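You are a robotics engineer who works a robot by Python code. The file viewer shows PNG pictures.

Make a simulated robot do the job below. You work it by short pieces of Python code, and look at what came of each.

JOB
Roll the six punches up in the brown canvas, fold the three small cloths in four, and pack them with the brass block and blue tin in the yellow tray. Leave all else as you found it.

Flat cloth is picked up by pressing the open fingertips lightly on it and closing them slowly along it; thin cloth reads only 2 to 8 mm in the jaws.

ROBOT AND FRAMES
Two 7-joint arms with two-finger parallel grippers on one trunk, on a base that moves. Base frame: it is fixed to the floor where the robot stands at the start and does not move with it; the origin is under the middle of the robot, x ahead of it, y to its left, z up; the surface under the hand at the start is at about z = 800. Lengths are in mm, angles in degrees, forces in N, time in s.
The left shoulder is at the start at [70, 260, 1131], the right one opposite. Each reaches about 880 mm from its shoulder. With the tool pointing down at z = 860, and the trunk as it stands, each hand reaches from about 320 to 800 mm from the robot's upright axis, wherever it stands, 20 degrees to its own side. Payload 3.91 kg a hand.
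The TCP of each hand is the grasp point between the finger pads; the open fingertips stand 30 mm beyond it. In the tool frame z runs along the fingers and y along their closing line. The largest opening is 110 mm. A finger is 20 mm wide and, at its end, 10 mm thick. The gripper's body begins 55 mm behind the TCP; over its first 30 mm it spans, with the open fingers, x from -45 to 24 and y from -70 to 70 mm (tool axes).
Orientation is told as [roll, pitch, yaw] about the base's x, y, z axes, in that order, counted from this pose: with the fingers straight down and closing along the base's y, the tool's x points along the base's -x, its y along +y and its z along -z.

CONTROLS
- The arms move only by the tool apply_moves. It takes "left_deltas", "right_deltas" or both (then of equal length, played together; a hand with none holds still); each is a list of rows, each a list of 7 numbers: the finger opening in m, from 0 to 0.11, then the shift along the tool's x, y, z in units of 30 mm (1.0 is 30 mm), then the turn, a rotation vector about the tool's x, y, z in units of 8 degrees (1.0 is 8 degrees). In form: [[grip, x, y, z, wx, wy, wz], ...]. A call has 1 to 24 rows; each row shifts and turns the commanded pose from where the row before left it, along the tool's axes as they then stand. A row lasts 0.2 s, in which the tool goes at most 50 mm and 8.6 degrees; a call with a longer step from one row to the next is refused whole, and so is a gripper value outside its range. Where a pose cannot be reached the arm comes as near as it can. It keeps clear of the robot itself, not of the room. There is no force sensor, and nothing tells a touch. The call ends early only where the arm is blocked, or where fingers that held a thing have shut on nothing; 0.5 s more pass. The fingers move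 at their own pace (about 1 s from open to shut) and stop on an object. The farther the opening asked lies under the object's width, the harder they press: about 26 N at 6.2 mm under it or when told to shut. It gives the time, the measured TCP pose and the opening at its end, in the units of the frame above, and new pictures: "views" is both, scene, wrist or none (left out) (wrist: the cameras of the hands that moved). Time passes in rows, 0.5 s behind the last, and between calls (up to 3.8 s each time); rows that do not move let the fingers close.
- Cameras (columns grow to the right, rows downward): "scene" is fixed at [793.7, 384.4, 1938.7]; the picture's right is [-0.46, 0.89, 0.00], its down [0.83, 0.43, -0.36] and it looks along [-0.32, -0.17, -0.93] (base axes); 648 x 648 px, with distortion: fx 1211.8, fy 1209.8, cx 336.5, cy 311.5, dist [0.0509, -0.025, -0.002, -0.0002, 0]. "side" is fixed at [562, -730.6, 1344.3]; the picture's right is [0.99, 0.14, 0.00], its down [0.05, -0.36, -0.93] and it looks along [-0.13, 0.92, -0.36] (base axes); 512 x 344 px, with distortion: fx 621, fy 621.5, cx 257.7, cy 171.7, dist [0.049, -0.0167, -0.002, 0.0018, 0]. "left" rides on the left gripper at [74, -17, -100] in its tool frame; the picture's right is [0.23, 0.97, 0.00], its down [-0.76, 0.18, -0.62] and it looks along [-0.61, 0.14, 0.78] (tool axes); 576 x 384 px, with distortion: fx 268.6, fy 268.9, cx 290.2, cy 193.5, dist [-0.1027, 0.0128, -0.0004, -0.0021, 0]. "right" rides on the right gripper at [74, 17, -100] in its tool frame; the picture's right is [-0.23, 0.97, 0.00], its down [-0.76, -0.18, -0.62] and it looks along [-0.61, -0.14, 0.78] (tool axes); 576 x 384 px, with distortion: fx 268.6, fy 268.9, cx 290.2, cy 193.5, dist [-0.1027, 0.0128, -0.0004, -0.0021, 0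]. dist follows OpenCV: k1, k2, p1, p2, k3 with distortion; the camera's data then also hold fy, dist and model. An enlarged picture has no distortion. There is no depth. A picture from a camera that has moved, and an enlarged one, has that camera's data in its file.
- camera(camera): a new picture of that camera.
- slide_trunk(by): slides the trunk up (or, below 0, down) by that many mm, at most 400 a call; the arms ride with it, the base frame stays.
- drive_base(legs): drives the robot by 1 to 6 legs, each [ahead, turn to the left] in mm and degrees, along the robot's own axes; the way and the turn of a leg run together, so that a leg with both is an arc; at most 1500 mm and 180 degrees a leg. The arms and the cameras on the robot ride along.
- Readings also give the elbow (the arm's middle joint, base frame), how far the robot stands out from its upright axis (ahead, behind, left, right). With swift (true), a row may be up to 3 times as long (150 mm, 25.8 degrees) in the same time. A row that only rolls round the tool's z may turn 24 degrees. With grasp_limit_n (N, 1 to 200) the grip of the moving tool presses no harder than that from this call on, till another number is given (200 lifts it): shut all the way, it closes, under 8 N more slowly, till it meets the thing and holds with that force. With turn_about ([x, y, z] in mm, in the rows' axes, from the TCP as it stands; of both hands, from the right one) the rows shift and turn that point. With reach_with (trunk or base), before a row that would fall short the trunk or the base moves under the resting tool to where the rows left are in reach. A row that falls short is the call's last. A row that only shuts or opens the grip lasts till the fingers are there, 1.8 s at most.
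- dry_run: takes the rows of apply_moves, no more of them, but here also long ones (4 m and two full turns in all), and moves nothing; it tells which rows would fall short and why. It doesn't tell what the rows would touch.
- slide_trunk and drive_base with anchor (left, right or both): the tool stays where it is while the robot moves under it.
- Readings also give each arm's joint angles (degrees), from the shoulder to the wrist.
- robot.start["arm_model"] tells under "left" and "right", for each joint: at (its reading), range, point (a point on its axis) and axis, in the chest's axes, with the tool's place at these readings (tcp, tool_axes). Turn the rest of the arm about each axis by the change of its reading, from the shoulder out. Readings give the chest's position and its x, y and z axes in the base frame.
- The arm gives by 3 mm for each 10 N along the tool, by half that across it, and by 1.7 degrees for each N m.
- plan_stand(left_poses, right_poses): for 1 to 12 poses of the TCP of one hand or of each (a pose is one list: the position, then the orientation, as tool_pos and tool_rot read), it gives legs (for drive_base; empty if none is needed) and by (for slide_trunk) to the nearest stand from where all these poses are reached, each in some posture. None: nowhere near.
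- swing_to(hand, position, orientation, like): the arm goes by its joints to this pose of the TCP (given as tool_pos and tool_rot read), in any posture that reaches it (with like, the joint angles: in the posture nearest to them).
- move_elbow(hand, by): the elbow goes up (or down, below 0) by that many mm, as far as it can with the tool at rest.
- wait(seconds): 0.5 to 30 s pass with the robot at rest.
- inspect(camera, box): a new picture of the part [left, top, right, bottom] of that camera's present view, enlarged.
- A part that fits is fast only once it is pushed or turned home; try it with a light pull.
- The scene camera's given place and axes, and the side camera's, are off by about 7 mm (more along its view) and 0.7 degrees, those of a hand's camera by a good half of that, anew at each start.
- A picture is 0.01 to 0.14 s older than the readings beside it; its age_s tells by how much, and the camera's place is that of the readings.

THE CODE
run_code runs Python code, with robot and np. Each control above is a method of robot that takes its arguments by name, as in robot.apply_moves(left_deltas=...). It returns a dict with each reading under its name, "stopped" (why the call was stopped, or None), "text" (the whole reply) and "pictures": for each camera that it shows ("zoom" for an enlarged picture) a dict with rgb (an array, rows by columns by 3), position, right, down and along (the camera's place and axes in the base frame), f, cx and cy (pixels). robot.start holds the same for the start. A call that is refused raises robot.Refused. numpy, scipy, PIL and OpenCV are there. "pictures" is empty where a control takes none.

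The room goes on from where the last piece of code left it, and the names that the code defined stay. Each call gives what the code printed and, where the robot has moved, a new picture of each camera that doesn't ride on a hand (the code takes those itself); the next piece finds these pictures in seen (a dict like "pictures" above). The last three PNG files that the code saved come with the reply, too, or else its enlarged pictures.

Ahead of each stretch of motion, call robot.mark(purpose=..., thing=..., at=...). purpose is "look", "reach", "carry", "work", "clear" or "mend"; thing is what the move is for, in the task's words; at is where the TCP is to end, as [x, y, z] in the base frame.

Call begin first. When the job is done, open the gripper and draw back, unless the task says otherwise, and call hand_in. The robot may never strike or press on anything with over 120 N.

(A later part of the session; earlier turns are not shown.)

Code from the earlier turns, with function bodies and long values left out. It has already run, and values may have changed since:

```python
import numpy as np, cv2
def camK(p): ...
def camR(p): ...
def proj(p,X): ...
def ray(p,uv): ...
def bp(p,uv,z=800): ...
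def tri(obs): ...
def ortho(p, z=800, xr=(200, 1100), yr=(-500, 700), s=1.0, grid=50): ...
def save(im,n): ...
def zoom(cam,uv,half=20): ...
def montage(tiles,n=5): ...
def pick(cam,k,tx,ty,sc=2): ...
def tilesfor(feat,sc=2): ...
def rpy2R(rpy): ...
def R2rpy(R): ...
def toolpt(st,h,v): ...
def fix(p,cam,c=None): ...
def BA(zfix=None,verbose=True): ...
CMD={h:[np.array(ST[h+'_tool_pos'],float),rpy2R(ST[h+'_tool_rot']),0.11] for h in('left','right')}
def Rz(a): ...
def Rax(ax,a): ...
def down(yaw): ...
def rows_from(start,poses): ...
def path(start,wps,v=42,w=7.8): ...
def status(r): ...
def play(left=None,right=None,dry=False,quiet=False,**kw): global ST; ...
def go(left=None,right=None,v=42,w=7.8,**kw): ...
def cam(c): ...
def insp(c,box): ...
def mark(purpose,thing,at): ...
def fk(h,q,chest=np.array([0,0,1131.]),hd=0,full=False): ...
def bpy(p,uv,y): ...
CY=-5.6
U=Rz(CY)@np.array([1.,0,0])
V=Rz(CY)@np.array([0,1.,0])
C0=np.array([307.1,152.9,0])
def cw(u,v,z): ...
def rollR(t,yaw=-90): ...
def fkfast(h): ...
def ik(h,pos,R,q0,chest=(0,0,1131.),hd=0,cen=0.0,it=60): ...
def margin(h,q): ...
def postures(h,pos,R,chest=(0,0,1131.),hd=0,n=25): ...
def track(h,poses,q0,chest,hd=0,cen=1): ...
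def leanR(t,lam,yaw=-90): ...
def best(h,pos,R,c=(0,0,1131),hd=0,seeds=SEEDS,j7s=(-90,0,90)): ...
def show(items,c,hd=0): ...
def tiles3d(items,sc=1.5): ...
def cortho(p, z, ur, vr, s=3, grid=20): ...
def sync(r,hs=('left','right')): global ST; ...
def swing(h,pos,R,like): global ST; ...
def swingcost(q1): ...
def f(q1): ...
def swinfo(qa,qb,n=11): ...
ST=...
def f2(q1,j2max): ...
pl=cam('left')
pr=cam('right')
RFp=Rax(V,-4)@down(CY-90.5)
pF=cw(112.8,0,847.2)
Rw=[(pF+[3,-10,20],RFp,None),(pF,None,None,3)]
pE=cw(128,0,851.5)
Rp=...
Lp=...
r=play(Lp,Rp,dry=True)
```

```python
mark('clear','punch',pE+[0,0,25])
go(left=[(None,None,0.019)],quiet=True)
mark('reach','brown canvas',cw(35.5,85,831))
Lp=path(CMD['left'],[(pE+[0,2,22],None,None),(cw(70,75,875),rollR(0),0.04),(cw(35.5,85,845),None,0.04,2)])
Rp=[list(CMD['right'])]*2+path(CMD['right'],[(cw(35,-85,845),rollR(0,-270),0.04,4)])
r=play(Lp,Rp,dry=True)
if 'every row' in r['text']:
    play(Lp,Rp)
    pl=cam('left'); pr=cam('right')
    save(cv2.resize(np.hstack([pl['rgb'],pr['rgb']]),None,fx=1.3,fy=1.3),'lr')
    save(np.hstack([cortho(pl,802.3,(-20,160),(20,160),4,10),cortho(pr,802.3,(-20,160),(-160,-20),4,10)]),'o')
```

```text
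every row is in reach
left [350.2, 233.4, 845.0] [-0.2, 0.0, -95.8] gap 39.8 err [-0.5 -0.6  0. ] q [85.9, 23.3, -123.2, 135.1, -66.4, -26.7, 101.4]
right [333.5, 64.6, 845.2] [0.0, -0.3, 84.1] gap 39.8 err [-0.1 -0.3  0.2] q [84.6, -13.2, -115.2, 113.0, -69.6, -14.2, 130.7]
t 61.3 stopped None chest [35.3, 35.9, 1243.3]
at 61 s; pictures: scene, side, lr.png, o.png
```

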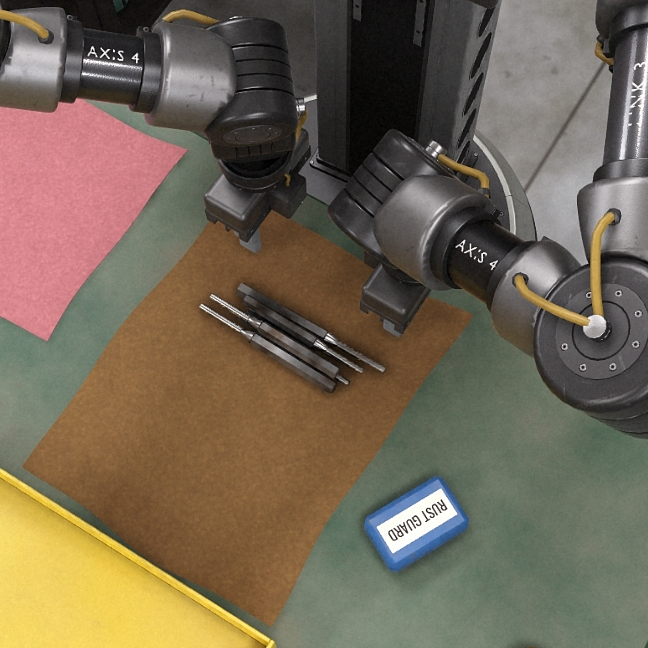

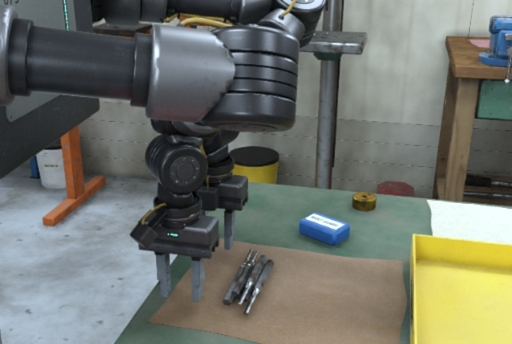

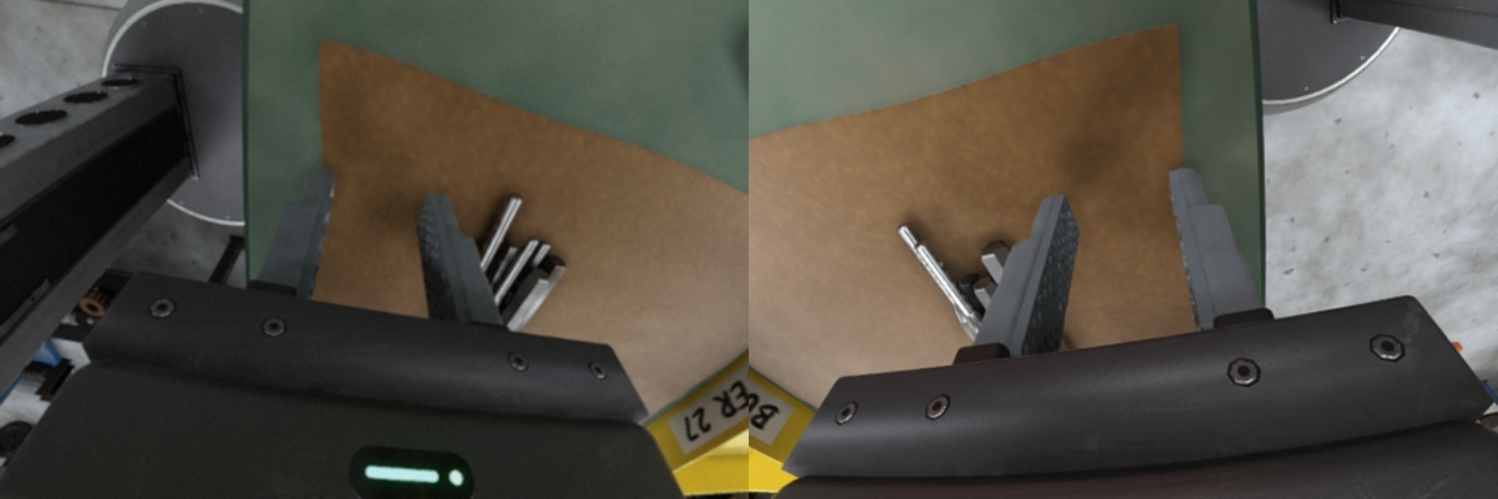

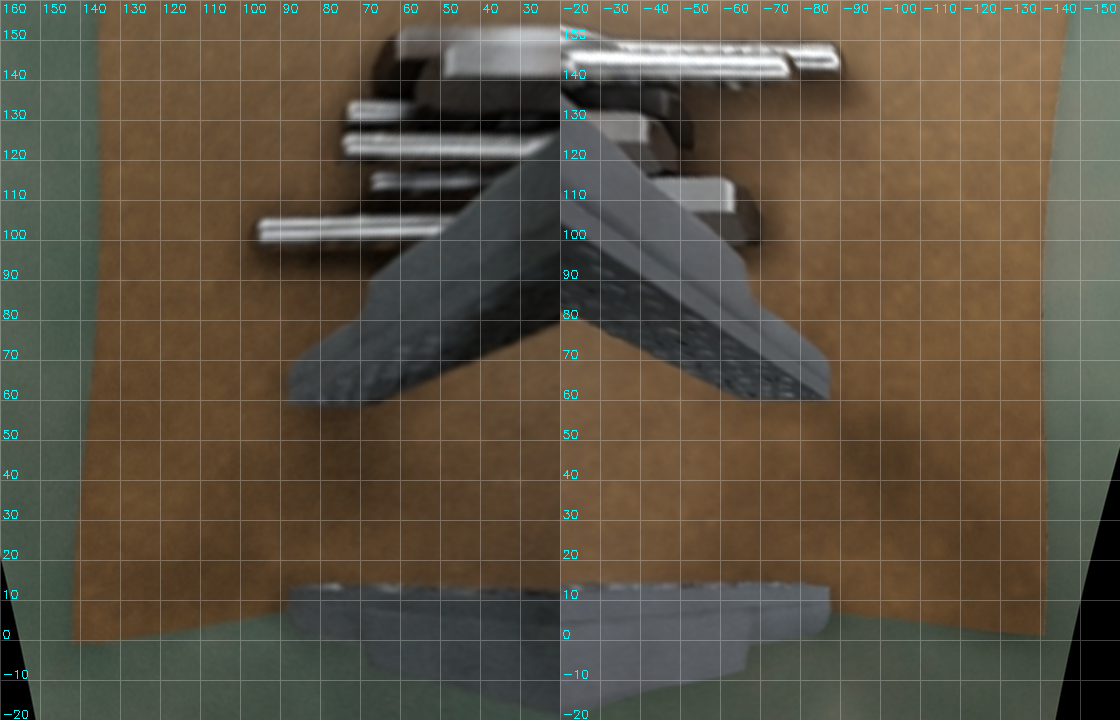

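```python
mark('reach','brown canvas',cw(35.5,85,830.5))
r=go(left=[(cw(35.5,85,834),None,None),(cw(35.5,85,830.5),None,None,2)],right=[(cw(35,-85,834),None,None),(cw(35,-85,830.5),None,None,2)])
def fz(h,box=[170,30,410,190]): return insp(h,box)['rgb']
save(np.hstack([fz('left'),fz('right')]),'lr')
```

```text
left [350.5, 234.0, 831.3] [-0.2, 0.0, -95.8] gap 39.8 err [-0.2 -0.   0.8] q [83.8, 23.6, -123.5, 133.0, -65.8, -28.0, 99.1]
right [333.1, 64.6, 831.3] [0.0, -0.3, 84.1] gap 39.8 err [-0.5 -0.3  0.8] q [82.8, -13.1, -116.6, 111.4, -68.8, -15.6, 129.1]
t 62.1 stopped None chest [34.8, 36.7, 1243.5]
at 62 s; pictures: scene, side, lr.png
```

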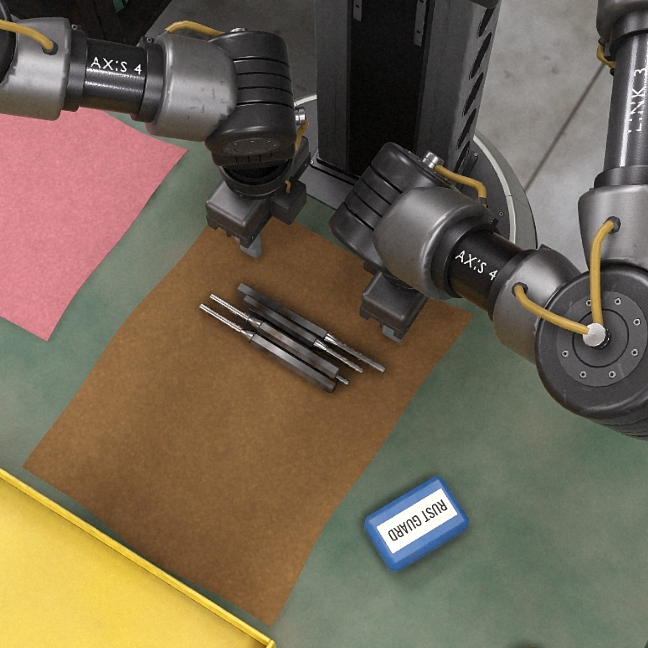

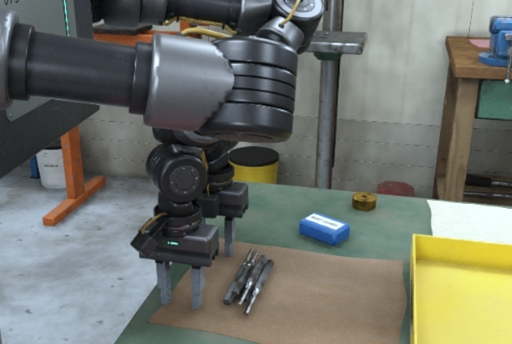

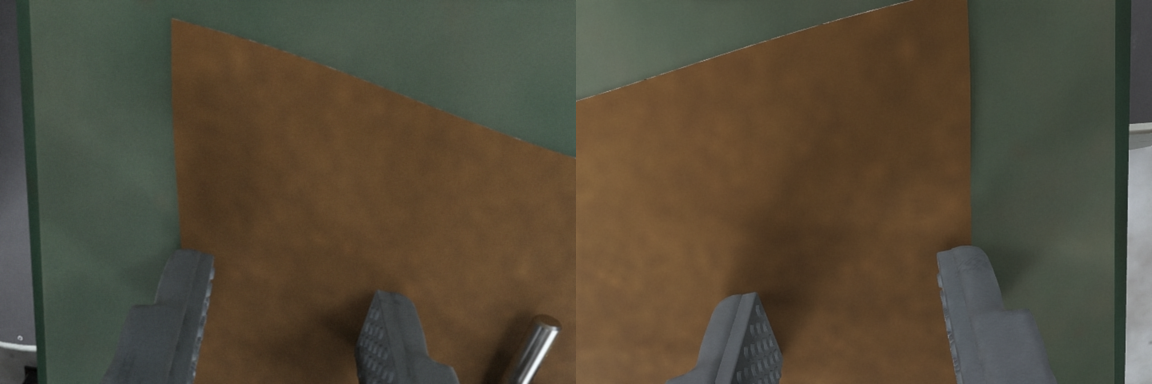

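```python
def pinch_rows(h,dirv,g0,dz=-0.7,keep=1.0,gend=4):
    """close slowly; the hand shifts along dirv so that the finger on that side stays put"""
    p,R,_=CMD[h]; out=[[p+[0,0,dz],R,g0/1000]]
    gs=list(np.arange(g0-4,9,-4.0))+[0,0]
    prev=g0
    for g in gs:
        ge=max((g+prev)/2,gend); prev=g
        out.append([p+[0,0,dz]+np.array(dirv)*keep*(g0-ge)/2,R,g/1000])
    return out
mark('work','brown canvas',cw(53,85,830))
r=play(pinch_rows('left',U,40),pinch_rows('right',U,40))
save(np.hstack([fz('left'),fz('right')]),'lr')
z=insp('side',[130,240,290,344])
```

```text
left [368.3, 231.4, 831.2] [-0.2, -0.2, -95.7] gap 2.0 err [-0.3 -0.9  1.4] q [84.3, 24.5, -122.3, 129.9, -65.1, -25.4, 95.4]
right [350.5, 63.8, 831.3] [0.2, -0.3, 84.2] gap 2.0 err [-1.1  0.7  1.5] q [83.2, -11.5, -116.2, 109.1, -68.1, -14.2, 125.2]
t 64.4 stopped None chest [34.6, 36.6, 1243.4]
at 64 s; pictures: scene, side, lr.png
```

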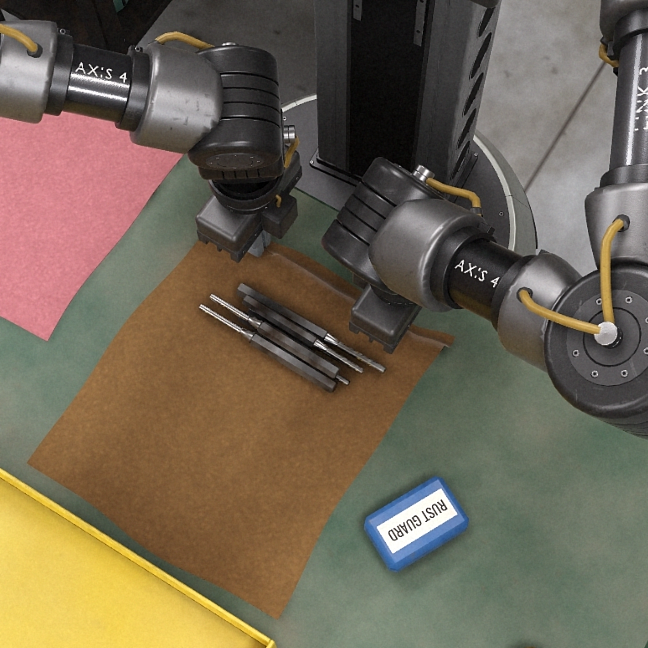

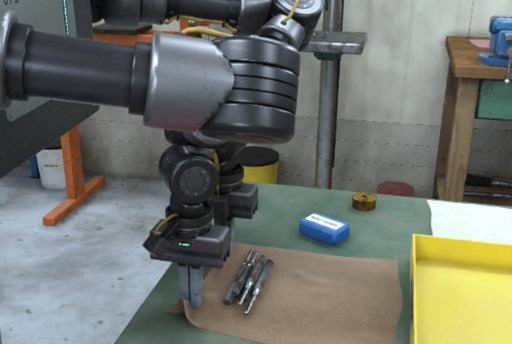

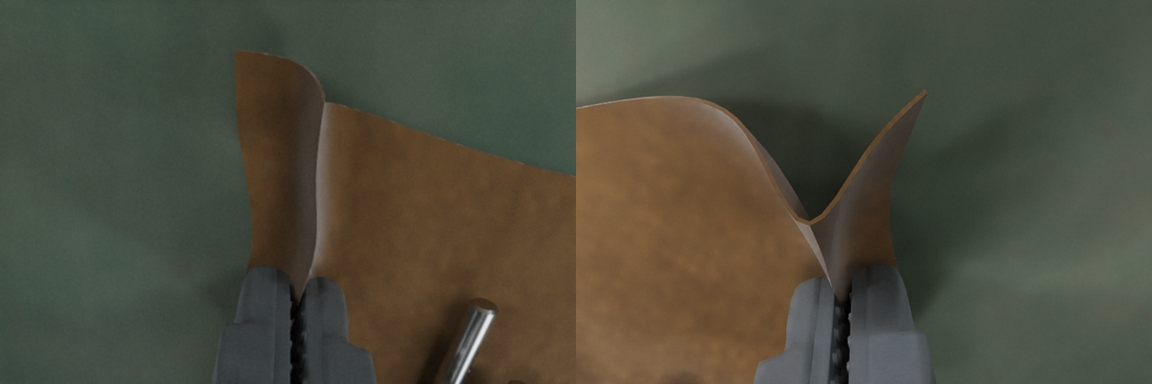

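```python
zs=insp('scene',[180,220,470,510]); save(cortho(zs,809,(20,200),(-160,160),3.5,10),'o')
zs2=insp('scene',[0,330,320,648]); save(cortho(zs2,802,(220,400),(-160,160),3,10),'o2')
z=insp('side',[140,236,300,344]); save(cv2.resize(z['rgb'],None,fx=2,fy=2),'s')
```

```text
at 64 s; pictures: o.png, o2.png, s.png
```

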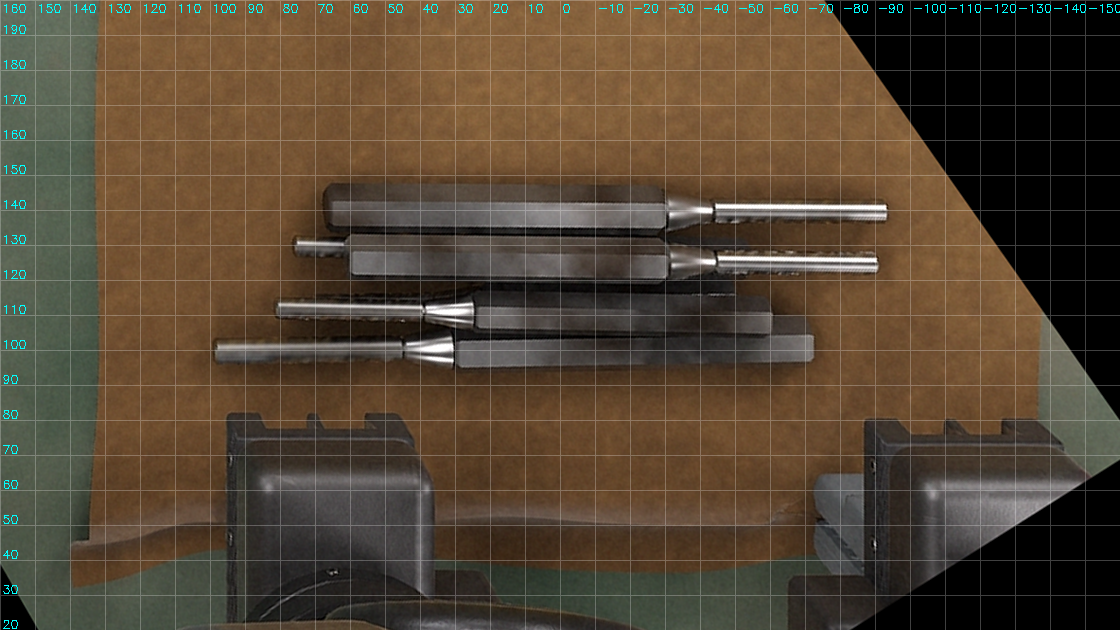

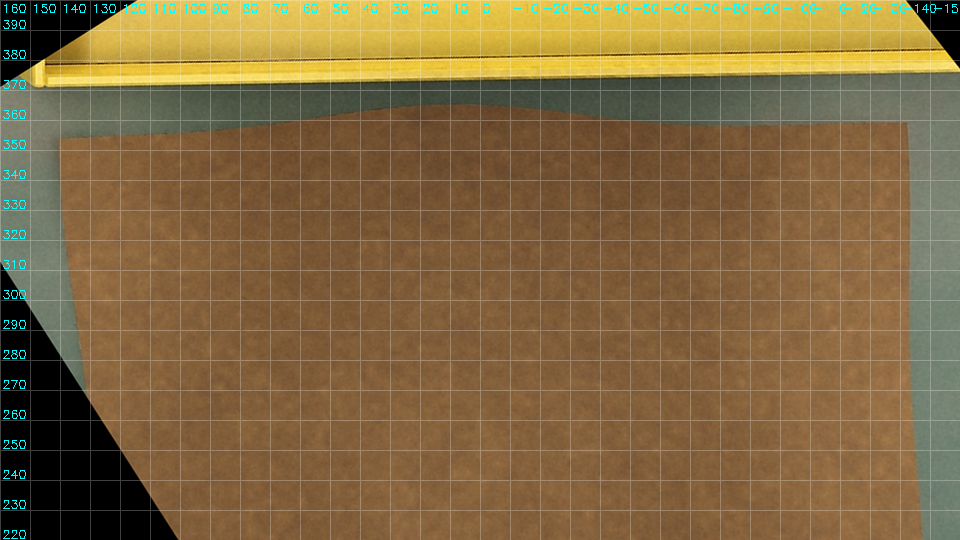

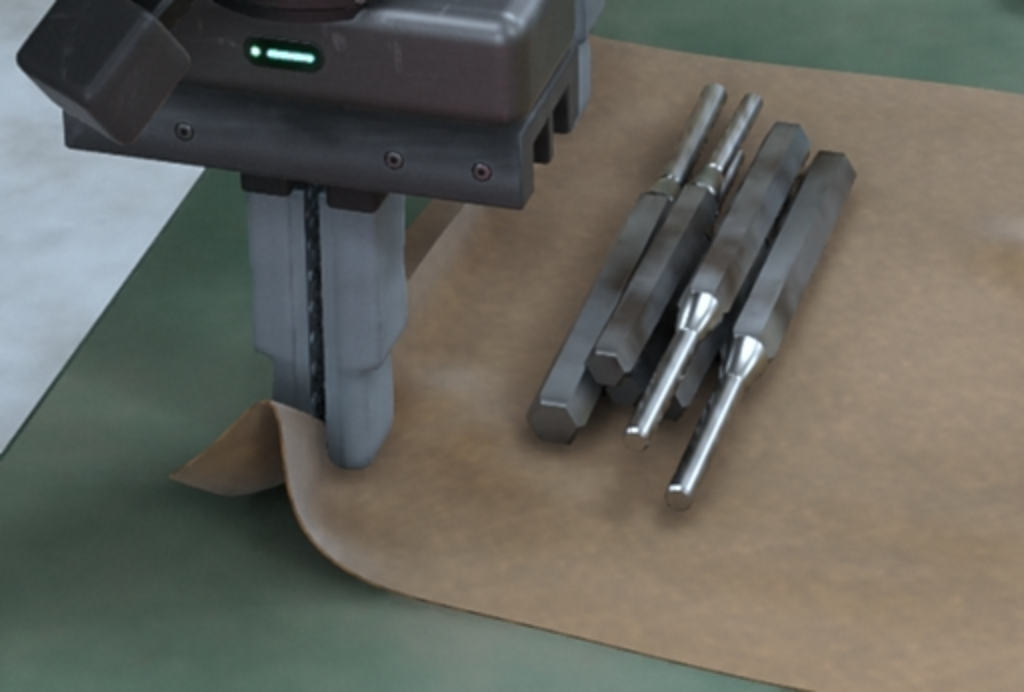

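```python
ZC=801.3
def tipP(u,v,h,R): return cw(u,v,ZC+h)-R@np.array([0,0,30.])
def both(seq,vs=85):
    L=[];Rr=[]
    for s in seq:
        u,h,t,g=s[:4]
        L.append((tipP(u,vs,h,rollR(t)),rollR(t),g)+tuple(s[4:])); Rr.append((tipP(u,-vs,h,rollR(t,-270)),rollR(t,-270),g)+tuple(s[4:]))
    return dict(left=L,right=Rr)
seq=[(57,16,4,None,2),(72,34,14,None,2),(96,43,26,None,2),(120,40,38,None,2)]
r=go(**both(seq+[(150,30,48,None,2)]),dry=True)
mark('work','brown canvas',both(seq)['left'][-1][0])
r=go(**both(seq))
def look(side=[140,200,340,335],tag=''):
    a=cam('left')['rgb'];b=cam('right')['rgb']; save(cv2.resize(np.hstack([a,b]),None,fx=1.3,fy=1.3,interpolation=cv2.INTER_CUBIC),'lr')
    z=insp('side',side); save(cv2.resize(z['rgb'],None,fx=2,fy=2,interpolation=cv2.INTER_CUBIC),'s')
look()
```

```text
every row is in reach
left [452.8, 223.8, 865.4] [-38.1, 0.0, -95.5] gap 2.0 err [-0.4 -0.2  0.5] q [88.9, 13.2, -124.4, 83.7, -73.5, 36.7, 59.7]
right [436.6, 54.1, 865.0] [38.2, -0.4, 84.1] gap 2.0 err [-0.  -0.7  0.1] q [83.8, -6.8, -115.8, 69.7, -68.5, 40.6, 82.7]
t 66.5 stopped None chest [35.4, 36.5, 1244.1]
at 67 s; pictures: scene, side, lr.png, s.png
```

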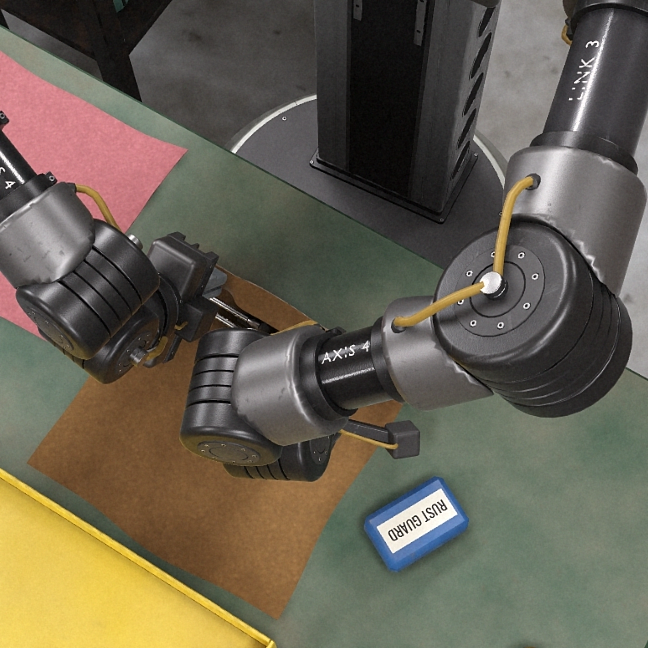

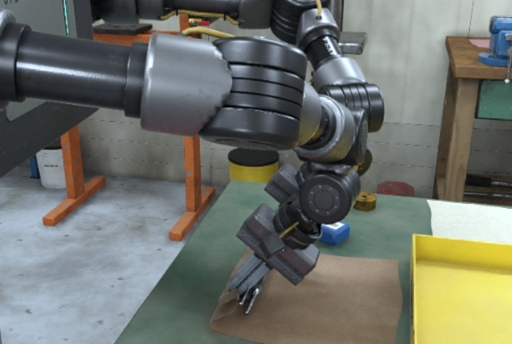

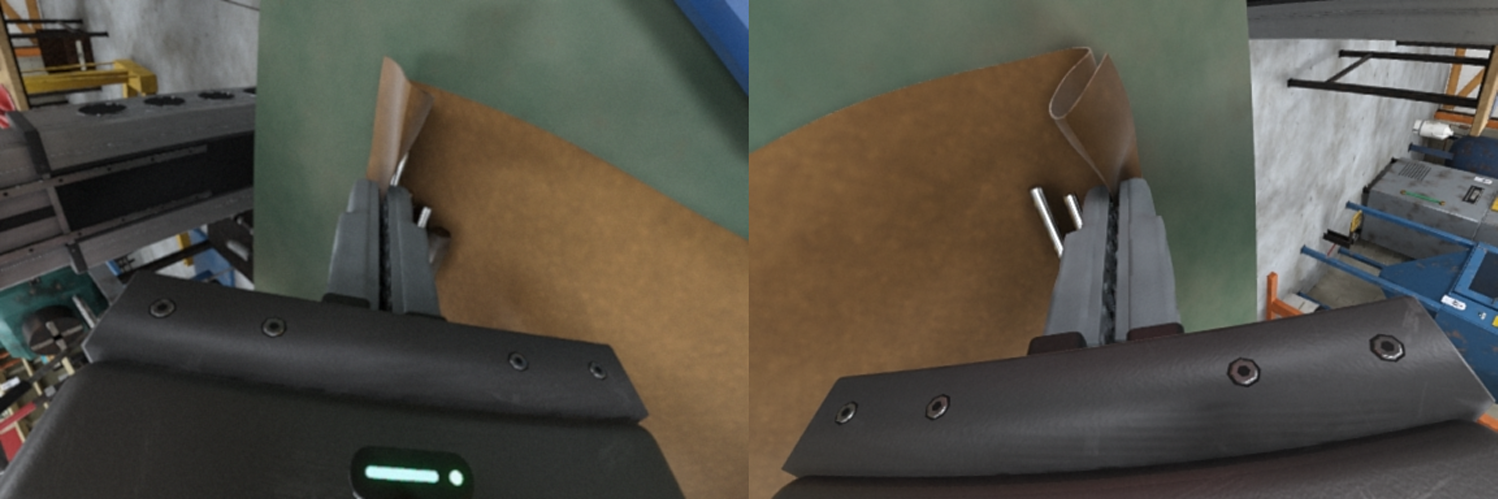

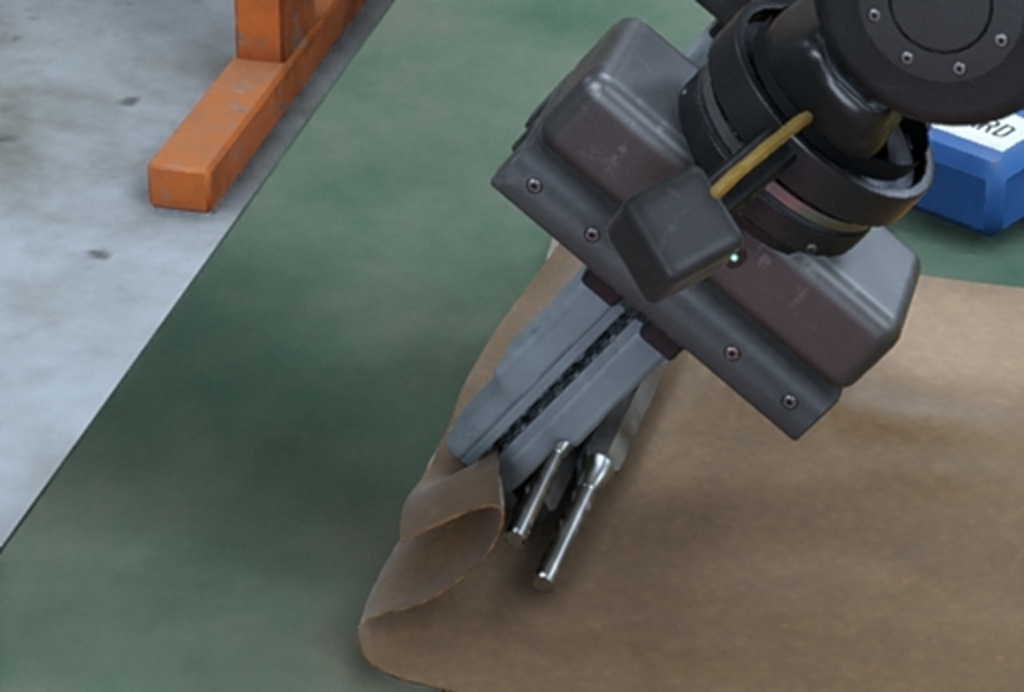

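```python
seq=[(140,37,43,None,2),(160,27,46,None,3)]
r=go(**both(seq),dry=True)
mark('work','brown canvas',both(seq)['left'][-1][0])
r=go(**both(seq))
look()
```

```text
every row is in reach
left [496.2, 219.6, 849.3] [-45.9, 0.0, -95.4] gap 2.0 err [ 0.1 -0.2  0.2] q [85.3, -3.6, -146.2, 53.7, -76.9, 63.1, 37.5]
right [479.2, 50.4, 848.6] [46.1, 0.0, 84.0] gap 2.0 err [-0.3 -0.2 -0.5] q [81.8, -20.3, -143.3, 41.6, -63.1, 74.1, 69.2]
t 68.1 stopped None chest [35.6, 36.7, 1245.8]
at 69 s; pictures: scene, side, lr.png, s.png
```

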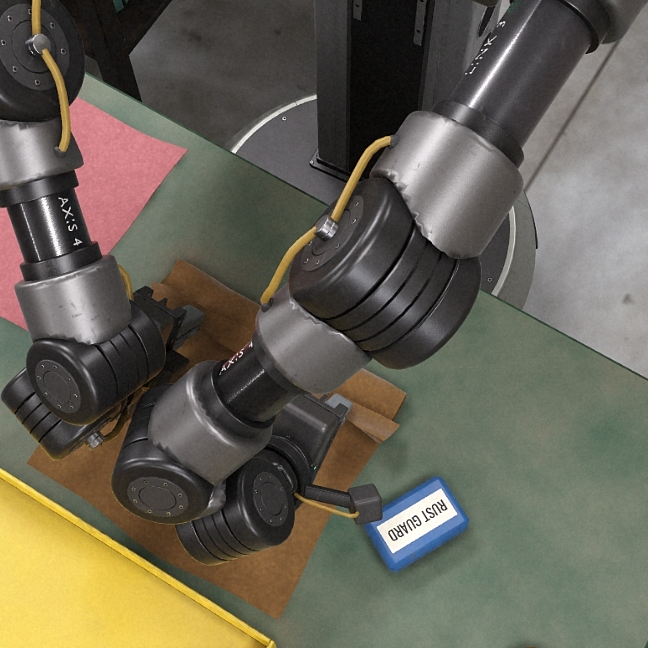

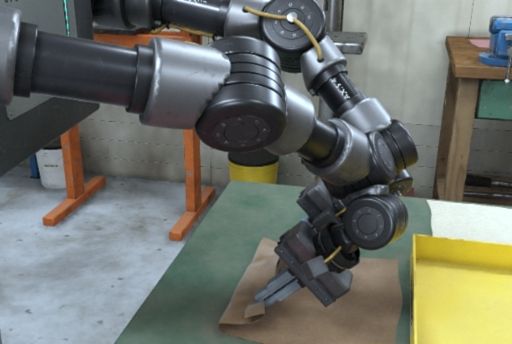

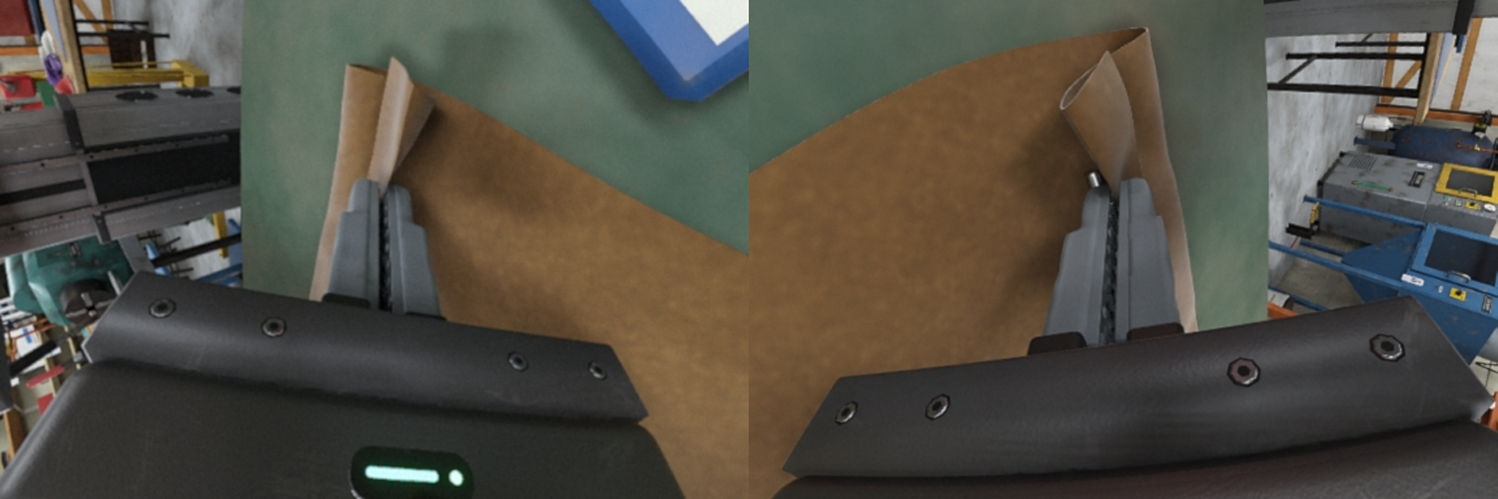

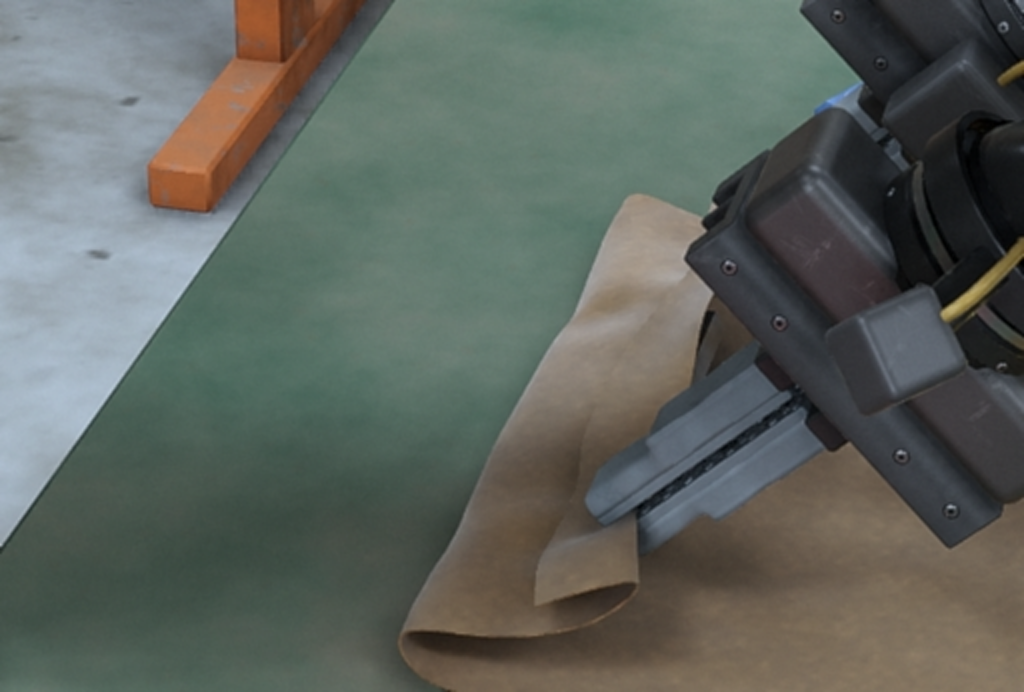

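```python
def toC(X): X=np.asarray(X); return np.array([(X-C0)@U,(X-C0)@V,X[...,2]-ZC]).T.round(1)
zr=insp('right',[200,10,350,170]); zl=insp('left',[220,20,380,170])
pr=cam('right')
print(toC(bp(pr,((1092-749)/1.3,175/1.3),808.3)))
save(np.hstack([zl['rgb'],zr['rgb']]),'lr')
z=insp('side',[235,245,325,305]); save(cv2.resize(z['rgb'],None,fx=2,fy=2,interpolation=cv2.INTER_CUBIC),'s')
ps=cam('side')
def bpv(p,uv,v):
    d=ray(p,uv)[0]; t=(v-(p['position']-C0)@V)/(d@V); return toC(p['position']+t*d)
pc=cam('scene'); save(cortho(insp('scene',[130,220,450,540]),815,(40,230),(-170,170),3.3,10),'o')
```

```text
[155.8 -91.8   7. ]
at 69 s; pictures: lr.png, s.png, o.png
```

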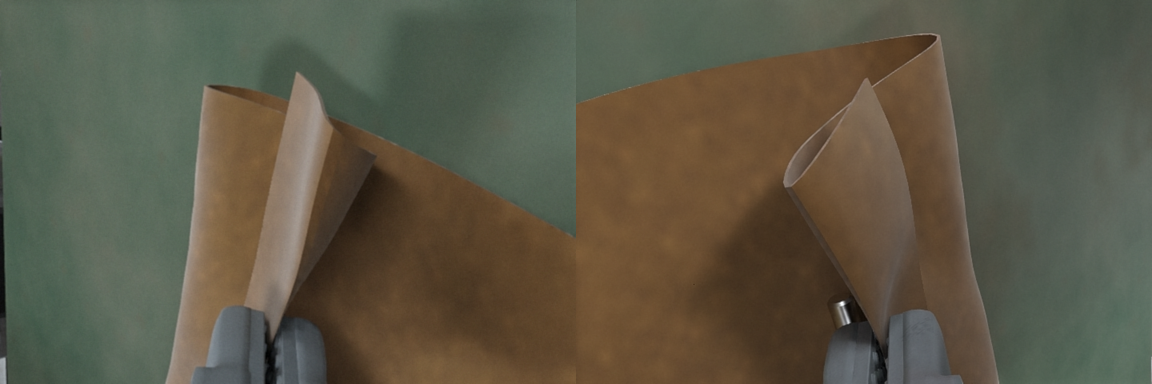

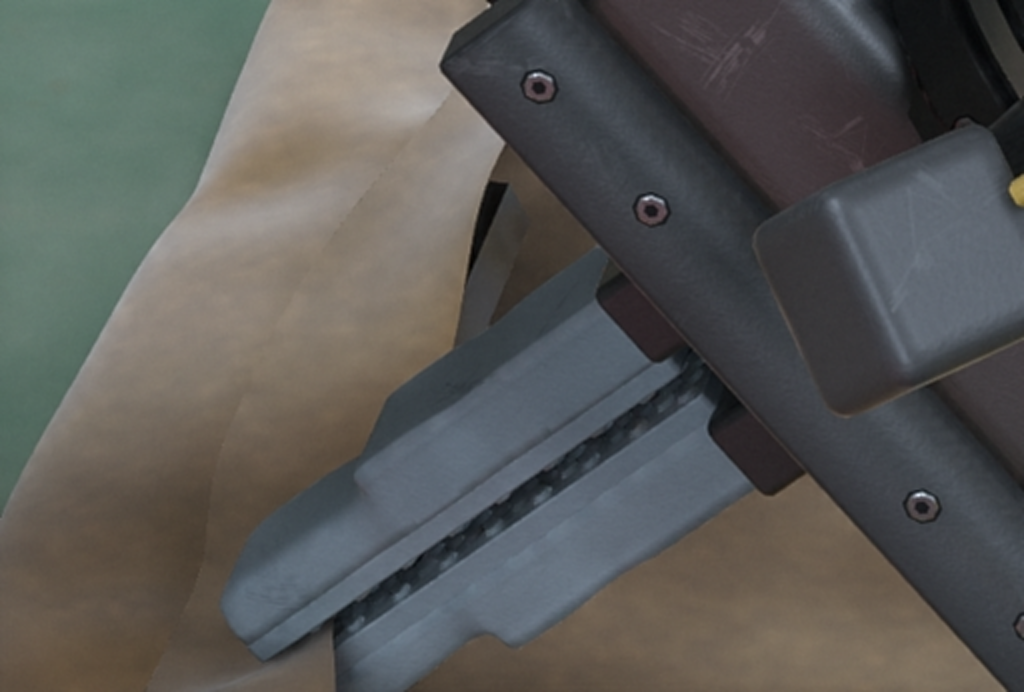

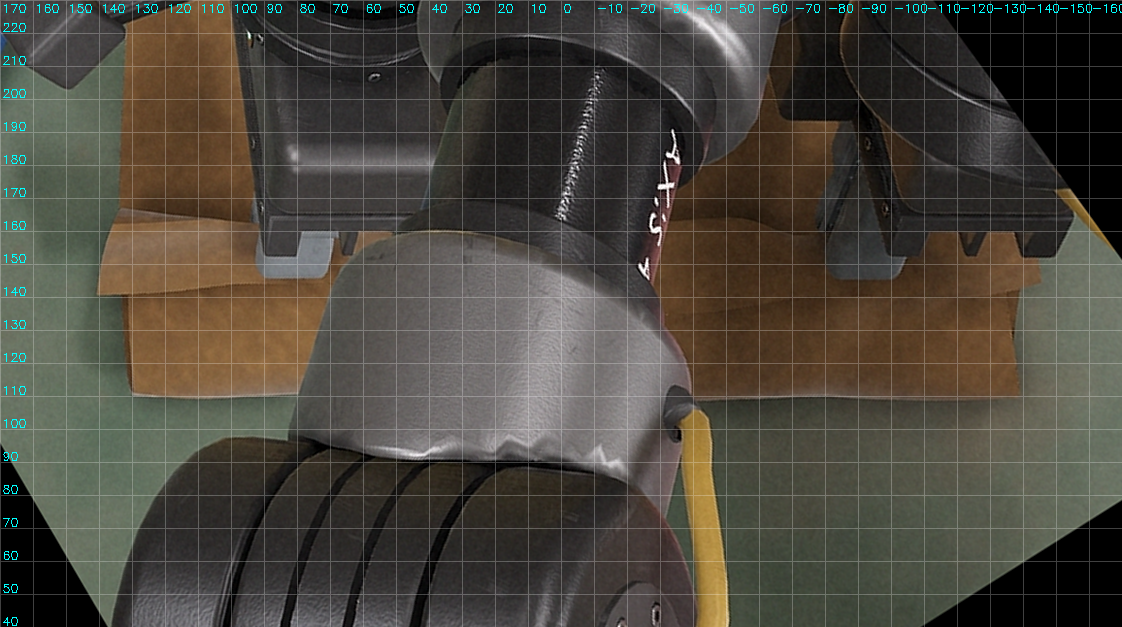

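```python
seq=[(172,21,42,None,1),(182,14,38,None,2)]
seq2=[(178,18,38,0.013,2),(200,17,30,None,3),(215,22,22,None,2)]
r=go(**both(seq+seq2),dry=True)
if 'every row' in r['text']:
    mark('work','brown canvas',both(seq)['left'][-1][0])
    r=go(**both(seq),quiet=True)
    mark('clear','brown canvas',both(seq2)['left'][-1][0])
    r=go(**both(seq2))
    look()
```

```text
every row is in reach
left [540.9, 215.4, 850.9] [-22.1, 0.0, -95.5] gap 13.3 err [ 0.3 -0.  -0.2] q [90.7, 10.2, -127.4, 74.1, -65.8, 29.3, 57.4]
right [523.5, 45.9, 851.2] [21.8, -0.2, 84.3] gap 13.3 err [-0.5 -0.3  0.1] q [86.2, -10.0, -120.7, 59.2, -66.5, 32.9, 77.0]
t 71.6 stopped None chest [35.3, 36.6, 1245.0]
at 72 s; pictures: scene, side, lr.png, s.png
```

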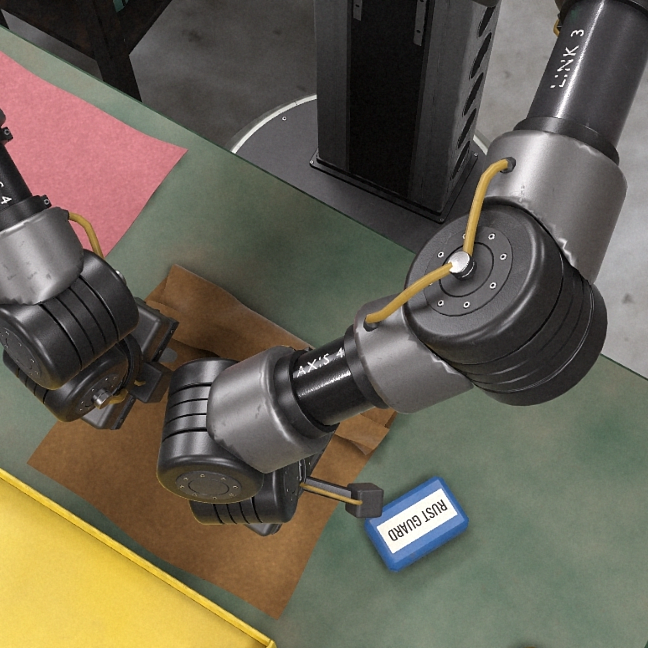

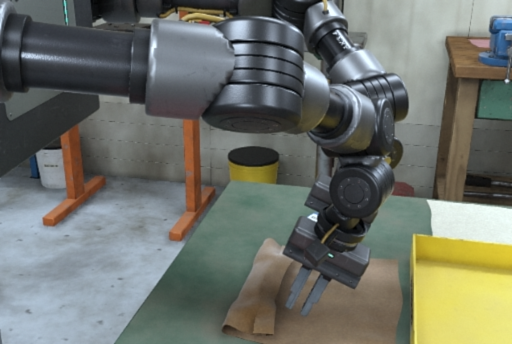

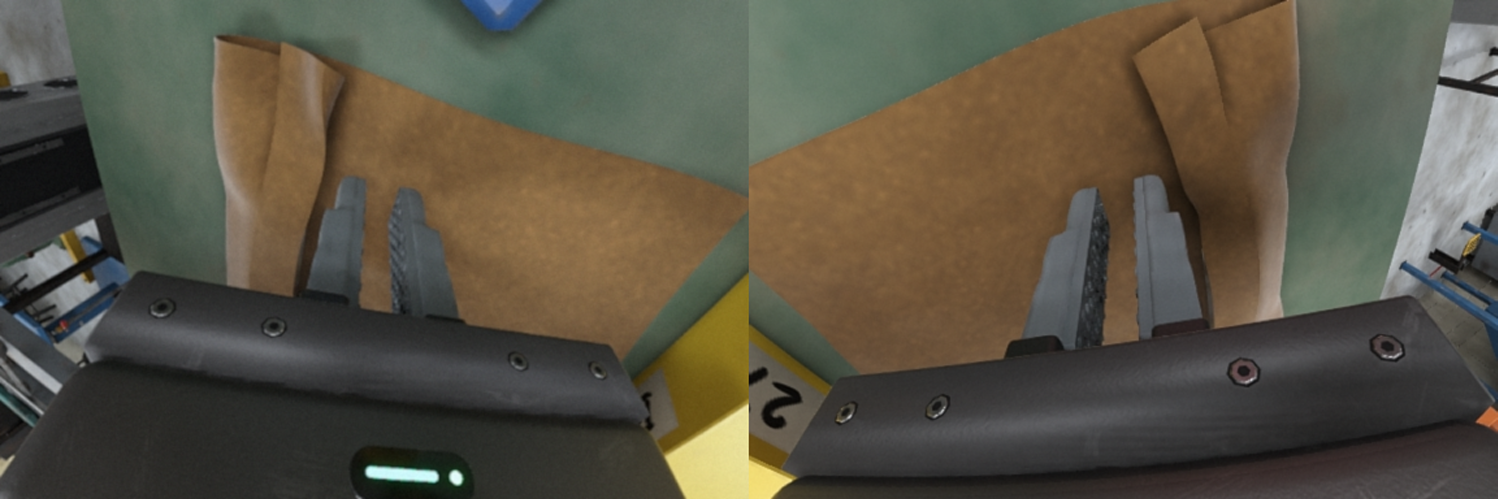

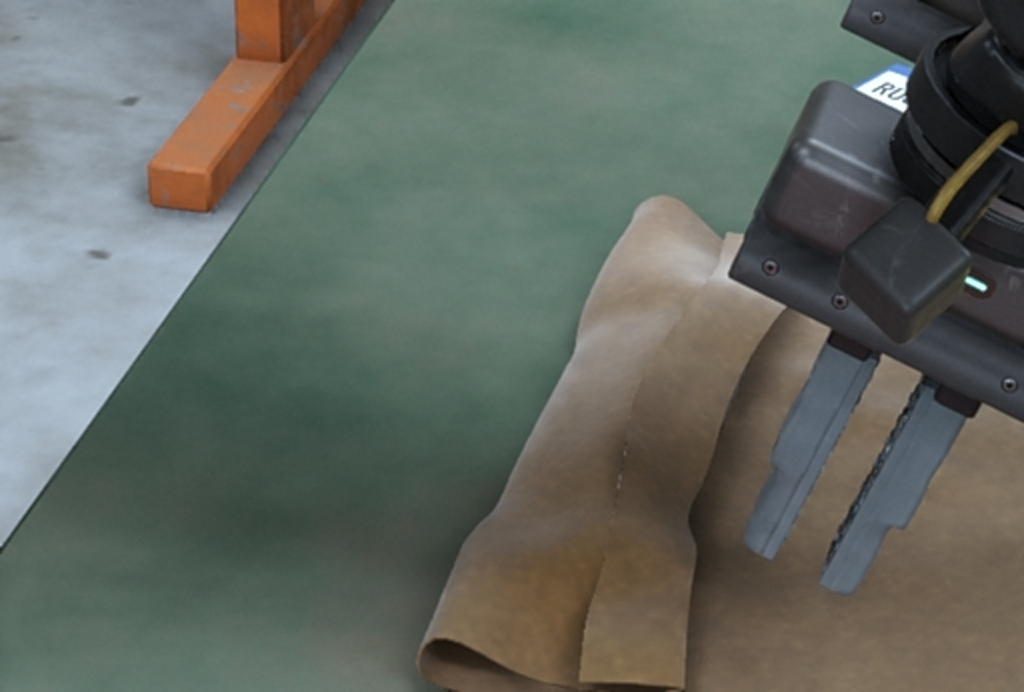

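```python
pl=cam('left');pr=cam('right')
save(np.hstack([cortho(pl,812,(90,230),(-10,160),3.5,10),cortho(pr,812,(90,230),(-160,10),3.5,10)]),'o')
save(cortho(insp('scene',[130,220,450,540]),812,(90,230),(-170,170),3.5,10),'o2')
z=insp('side',[210,230,320,344]); save(cv2.resize(z['rgb'],None,fx=2,fy=2,interpolation=cv2.INTER_CUBIC),'s')
```

```text
at 72 s; pictures: o.png, o2.png, s.png
```

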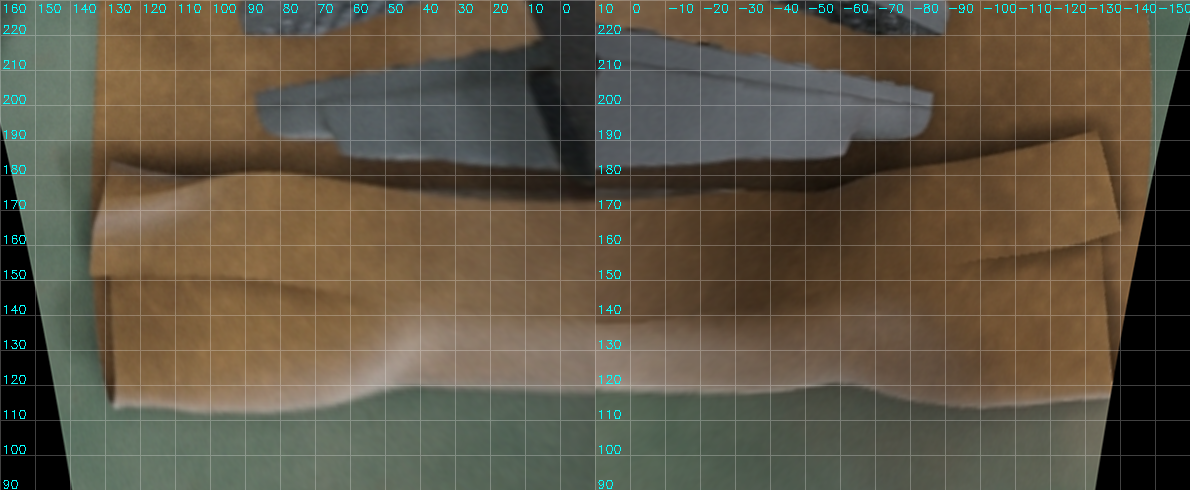

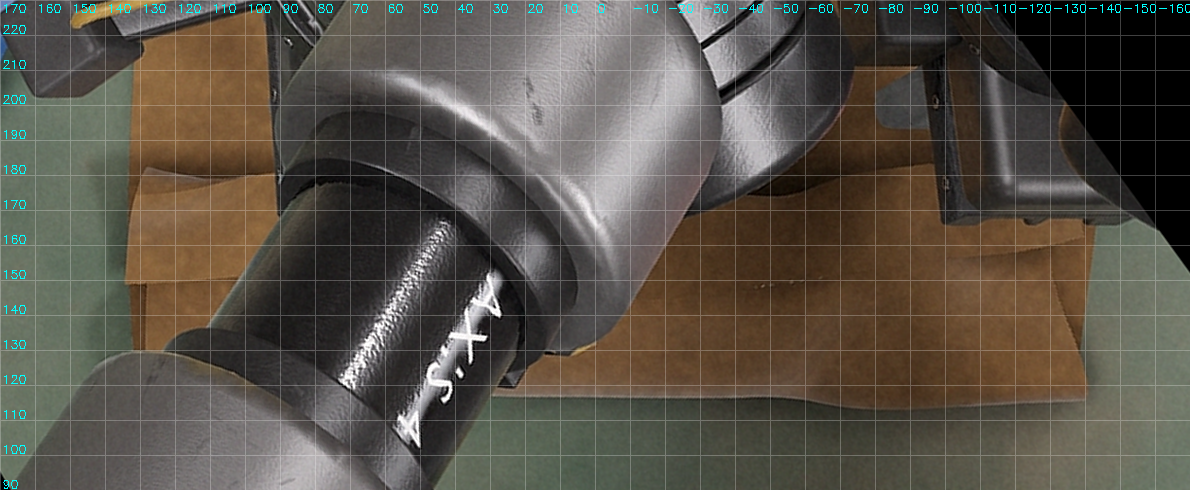

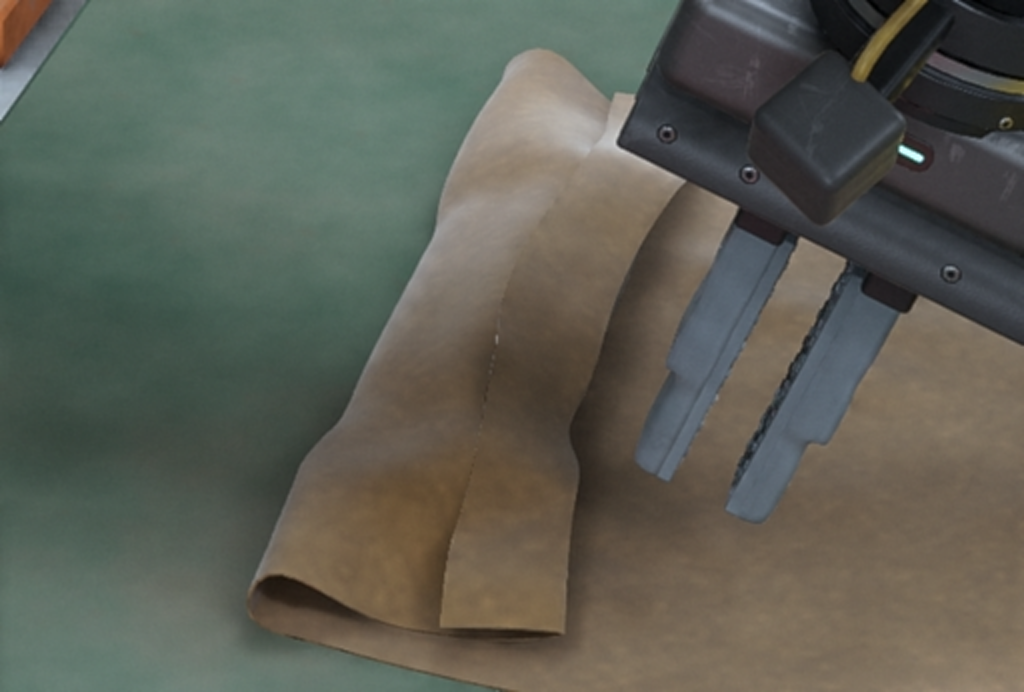

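```python
chest=np.array(ST['chest position']); qL=np.array(ST['left_joint angles'])
for cz in (1245,1180):
  c=np.array([chest[0],chest[1],cz])
  for lam in(0,12):
    print('cz',cz,'lean',lam)
    for u in(60,90,120,150,180,210):
        q,e,el=ik('left',tipP(u,0,30,leanR(0,lam)),leanR(0,lam),[90,15,-120,110,-62,-10,90],c,cen=1)
        ts=np.arange(0,91,5); m=track('left',[(tipP(u,0,30,leanR(t,lam)),leanR(t,lam)) for t in ts],q,c)[0]
        f_=ts[np.argmax(m<0)-1] if (m<0).any() else 90
        m=track('left',[(tipP(u,0,12,leanR(-t,lam)),leanR(-t,lam)) for t in ts[:13]],q,c)[0]
        b_=ts[np.argmax(m<0)-1] if (m<0).any() else 60
        print('   u',u,'fwd',f_,'back',b_)
```

```text
cz 1245 lean 0
   u 60 fwd 60 back 25
   u 90 fwd 55 back 30
   u 120 fwd 50 back 30
   u 150 fwd 45 back 35
   u 180 fwd 40 back 40
   u 210 fwd 35 back 45
cz 1245 lean 12
   u 60 fwd 70 back 25
   u 90 fwd 60 back 30
   u 120 fwd 55 back 60
   u 150 fwd 50 back 60
   u 180 fwd 45 back 60
   u 210 fwd 40 back 60
cz 1180 lean 0
   u 60 fwd 65 back 15
   u 90 fwd 60 back 25
   u 120 fwd 55 back 30
   u 150 fwd 50 back 35
   u 180 fwd 40 back 40
   u 210 fwd 35 back 45
cz 1180 lean 12
   u 60 fwd 75 back 10
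   u 90 fwd 65 back 20
   u 120 fwd 60 back 35
   u 150 fwd 55 back 40
   u 180 fwd 50 back 60
   u 210 fwd 40 back 60
at 72 s; pictures: none, as the robot has not moved
```

```python
def hR(h,t,lam):
    return Rax(V,t)@Rax(U,-lam if h=='left' else lam)@down(CY+(-90 if h=='left' else -270))
def trange(h,u,v,lam,c,hd=0,hh=32):
    seed=[90,15,-120,110,-62,-10,90] if h=='left' else [85,-10,-115,90,-65,0,110]
    q,e,el=ik(h,tipP(u,v,hh,hR(h,10,lam)),hR(h,10,lam),seed,c,hd,cen=1)
    if e>1: return None
    ts=np.arange(10,76,5); m=track(h,[(tipP(u,v,hh,hR(h,t,lam)),hR(h,t,lam)) for t in ts],q,c,hd)[0]
    f_=ts[np.argmax(m<0)-1] if (m<0).any() else 75
    ts=np.arange(10,-61,-5); m=track(h,[(tipP(u,v,hh,hR(h,t,lam)),hR(h,t,lam)) for t in ts],q,c,hd)[0]
    b_=ts[np.argmax(m<0)-1] if (m<0).any() else -60
    return int(b_),int(f_)
for c,hd in[((35,37,1245),0),((35,37,1180),0),((35,37,1245),8)]:
  for lam in(15,25):
    print(c,hd,lam,[(u,trange('left',u,14,lam,c,hd),trange('right',u,-14,lam,c,hd)) for u in(70,100,130,160)])
```

```text
(35, 37, 1245) 0 15 [(70, (-55, 65), (-20, 75)), (100, (-60, 60), (-25, 75)), (130, (-60, 55), (-30, 70)), (160, (-60, 50), (-40, 65))]
(35, 37, 1245) 0 25 [(70, (-60, 75), (-30, 75)), (100, (-60, 70), (-35, 75)), (130, (-60, 65), (-40, 75)), (160, (-60, 55), (-60, 70))]
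(35, 37, 1180) 0 15 [(70, (-10, 75), (-20, 75)), (100, (-20, 65), (-25, 75)), (130, (-35, 60), (-30, 75)), (160, (-60, 55), (-35, 75))]
(35, 37, 1180) 0 25 [(70, (-10, 75), (-25, 75)), (100, (-25, 75), (-30, 75)), (130, (-60, 70), (-35, 75)), (160, (-60, 65), (-40, 75))]
(35, 37, 1245) 8 15 [(70, (-60, 60), (-20, 75)), (100, (-60, 55), (-25, 75)), (130, (-60, 50), (-30, 75)), (160, (-60, 45), (-35, 75))]
(35, 37, 1245) 8 25 [(70, (-60, 65), (-25, 75)), (100, (-60, 60), (-30, 75)), (130, (-60, 55), (-35, 75)), (160, (-60, 50), (-40, 75))]
at 72 s; pictures: none, as the robot has not moved
```

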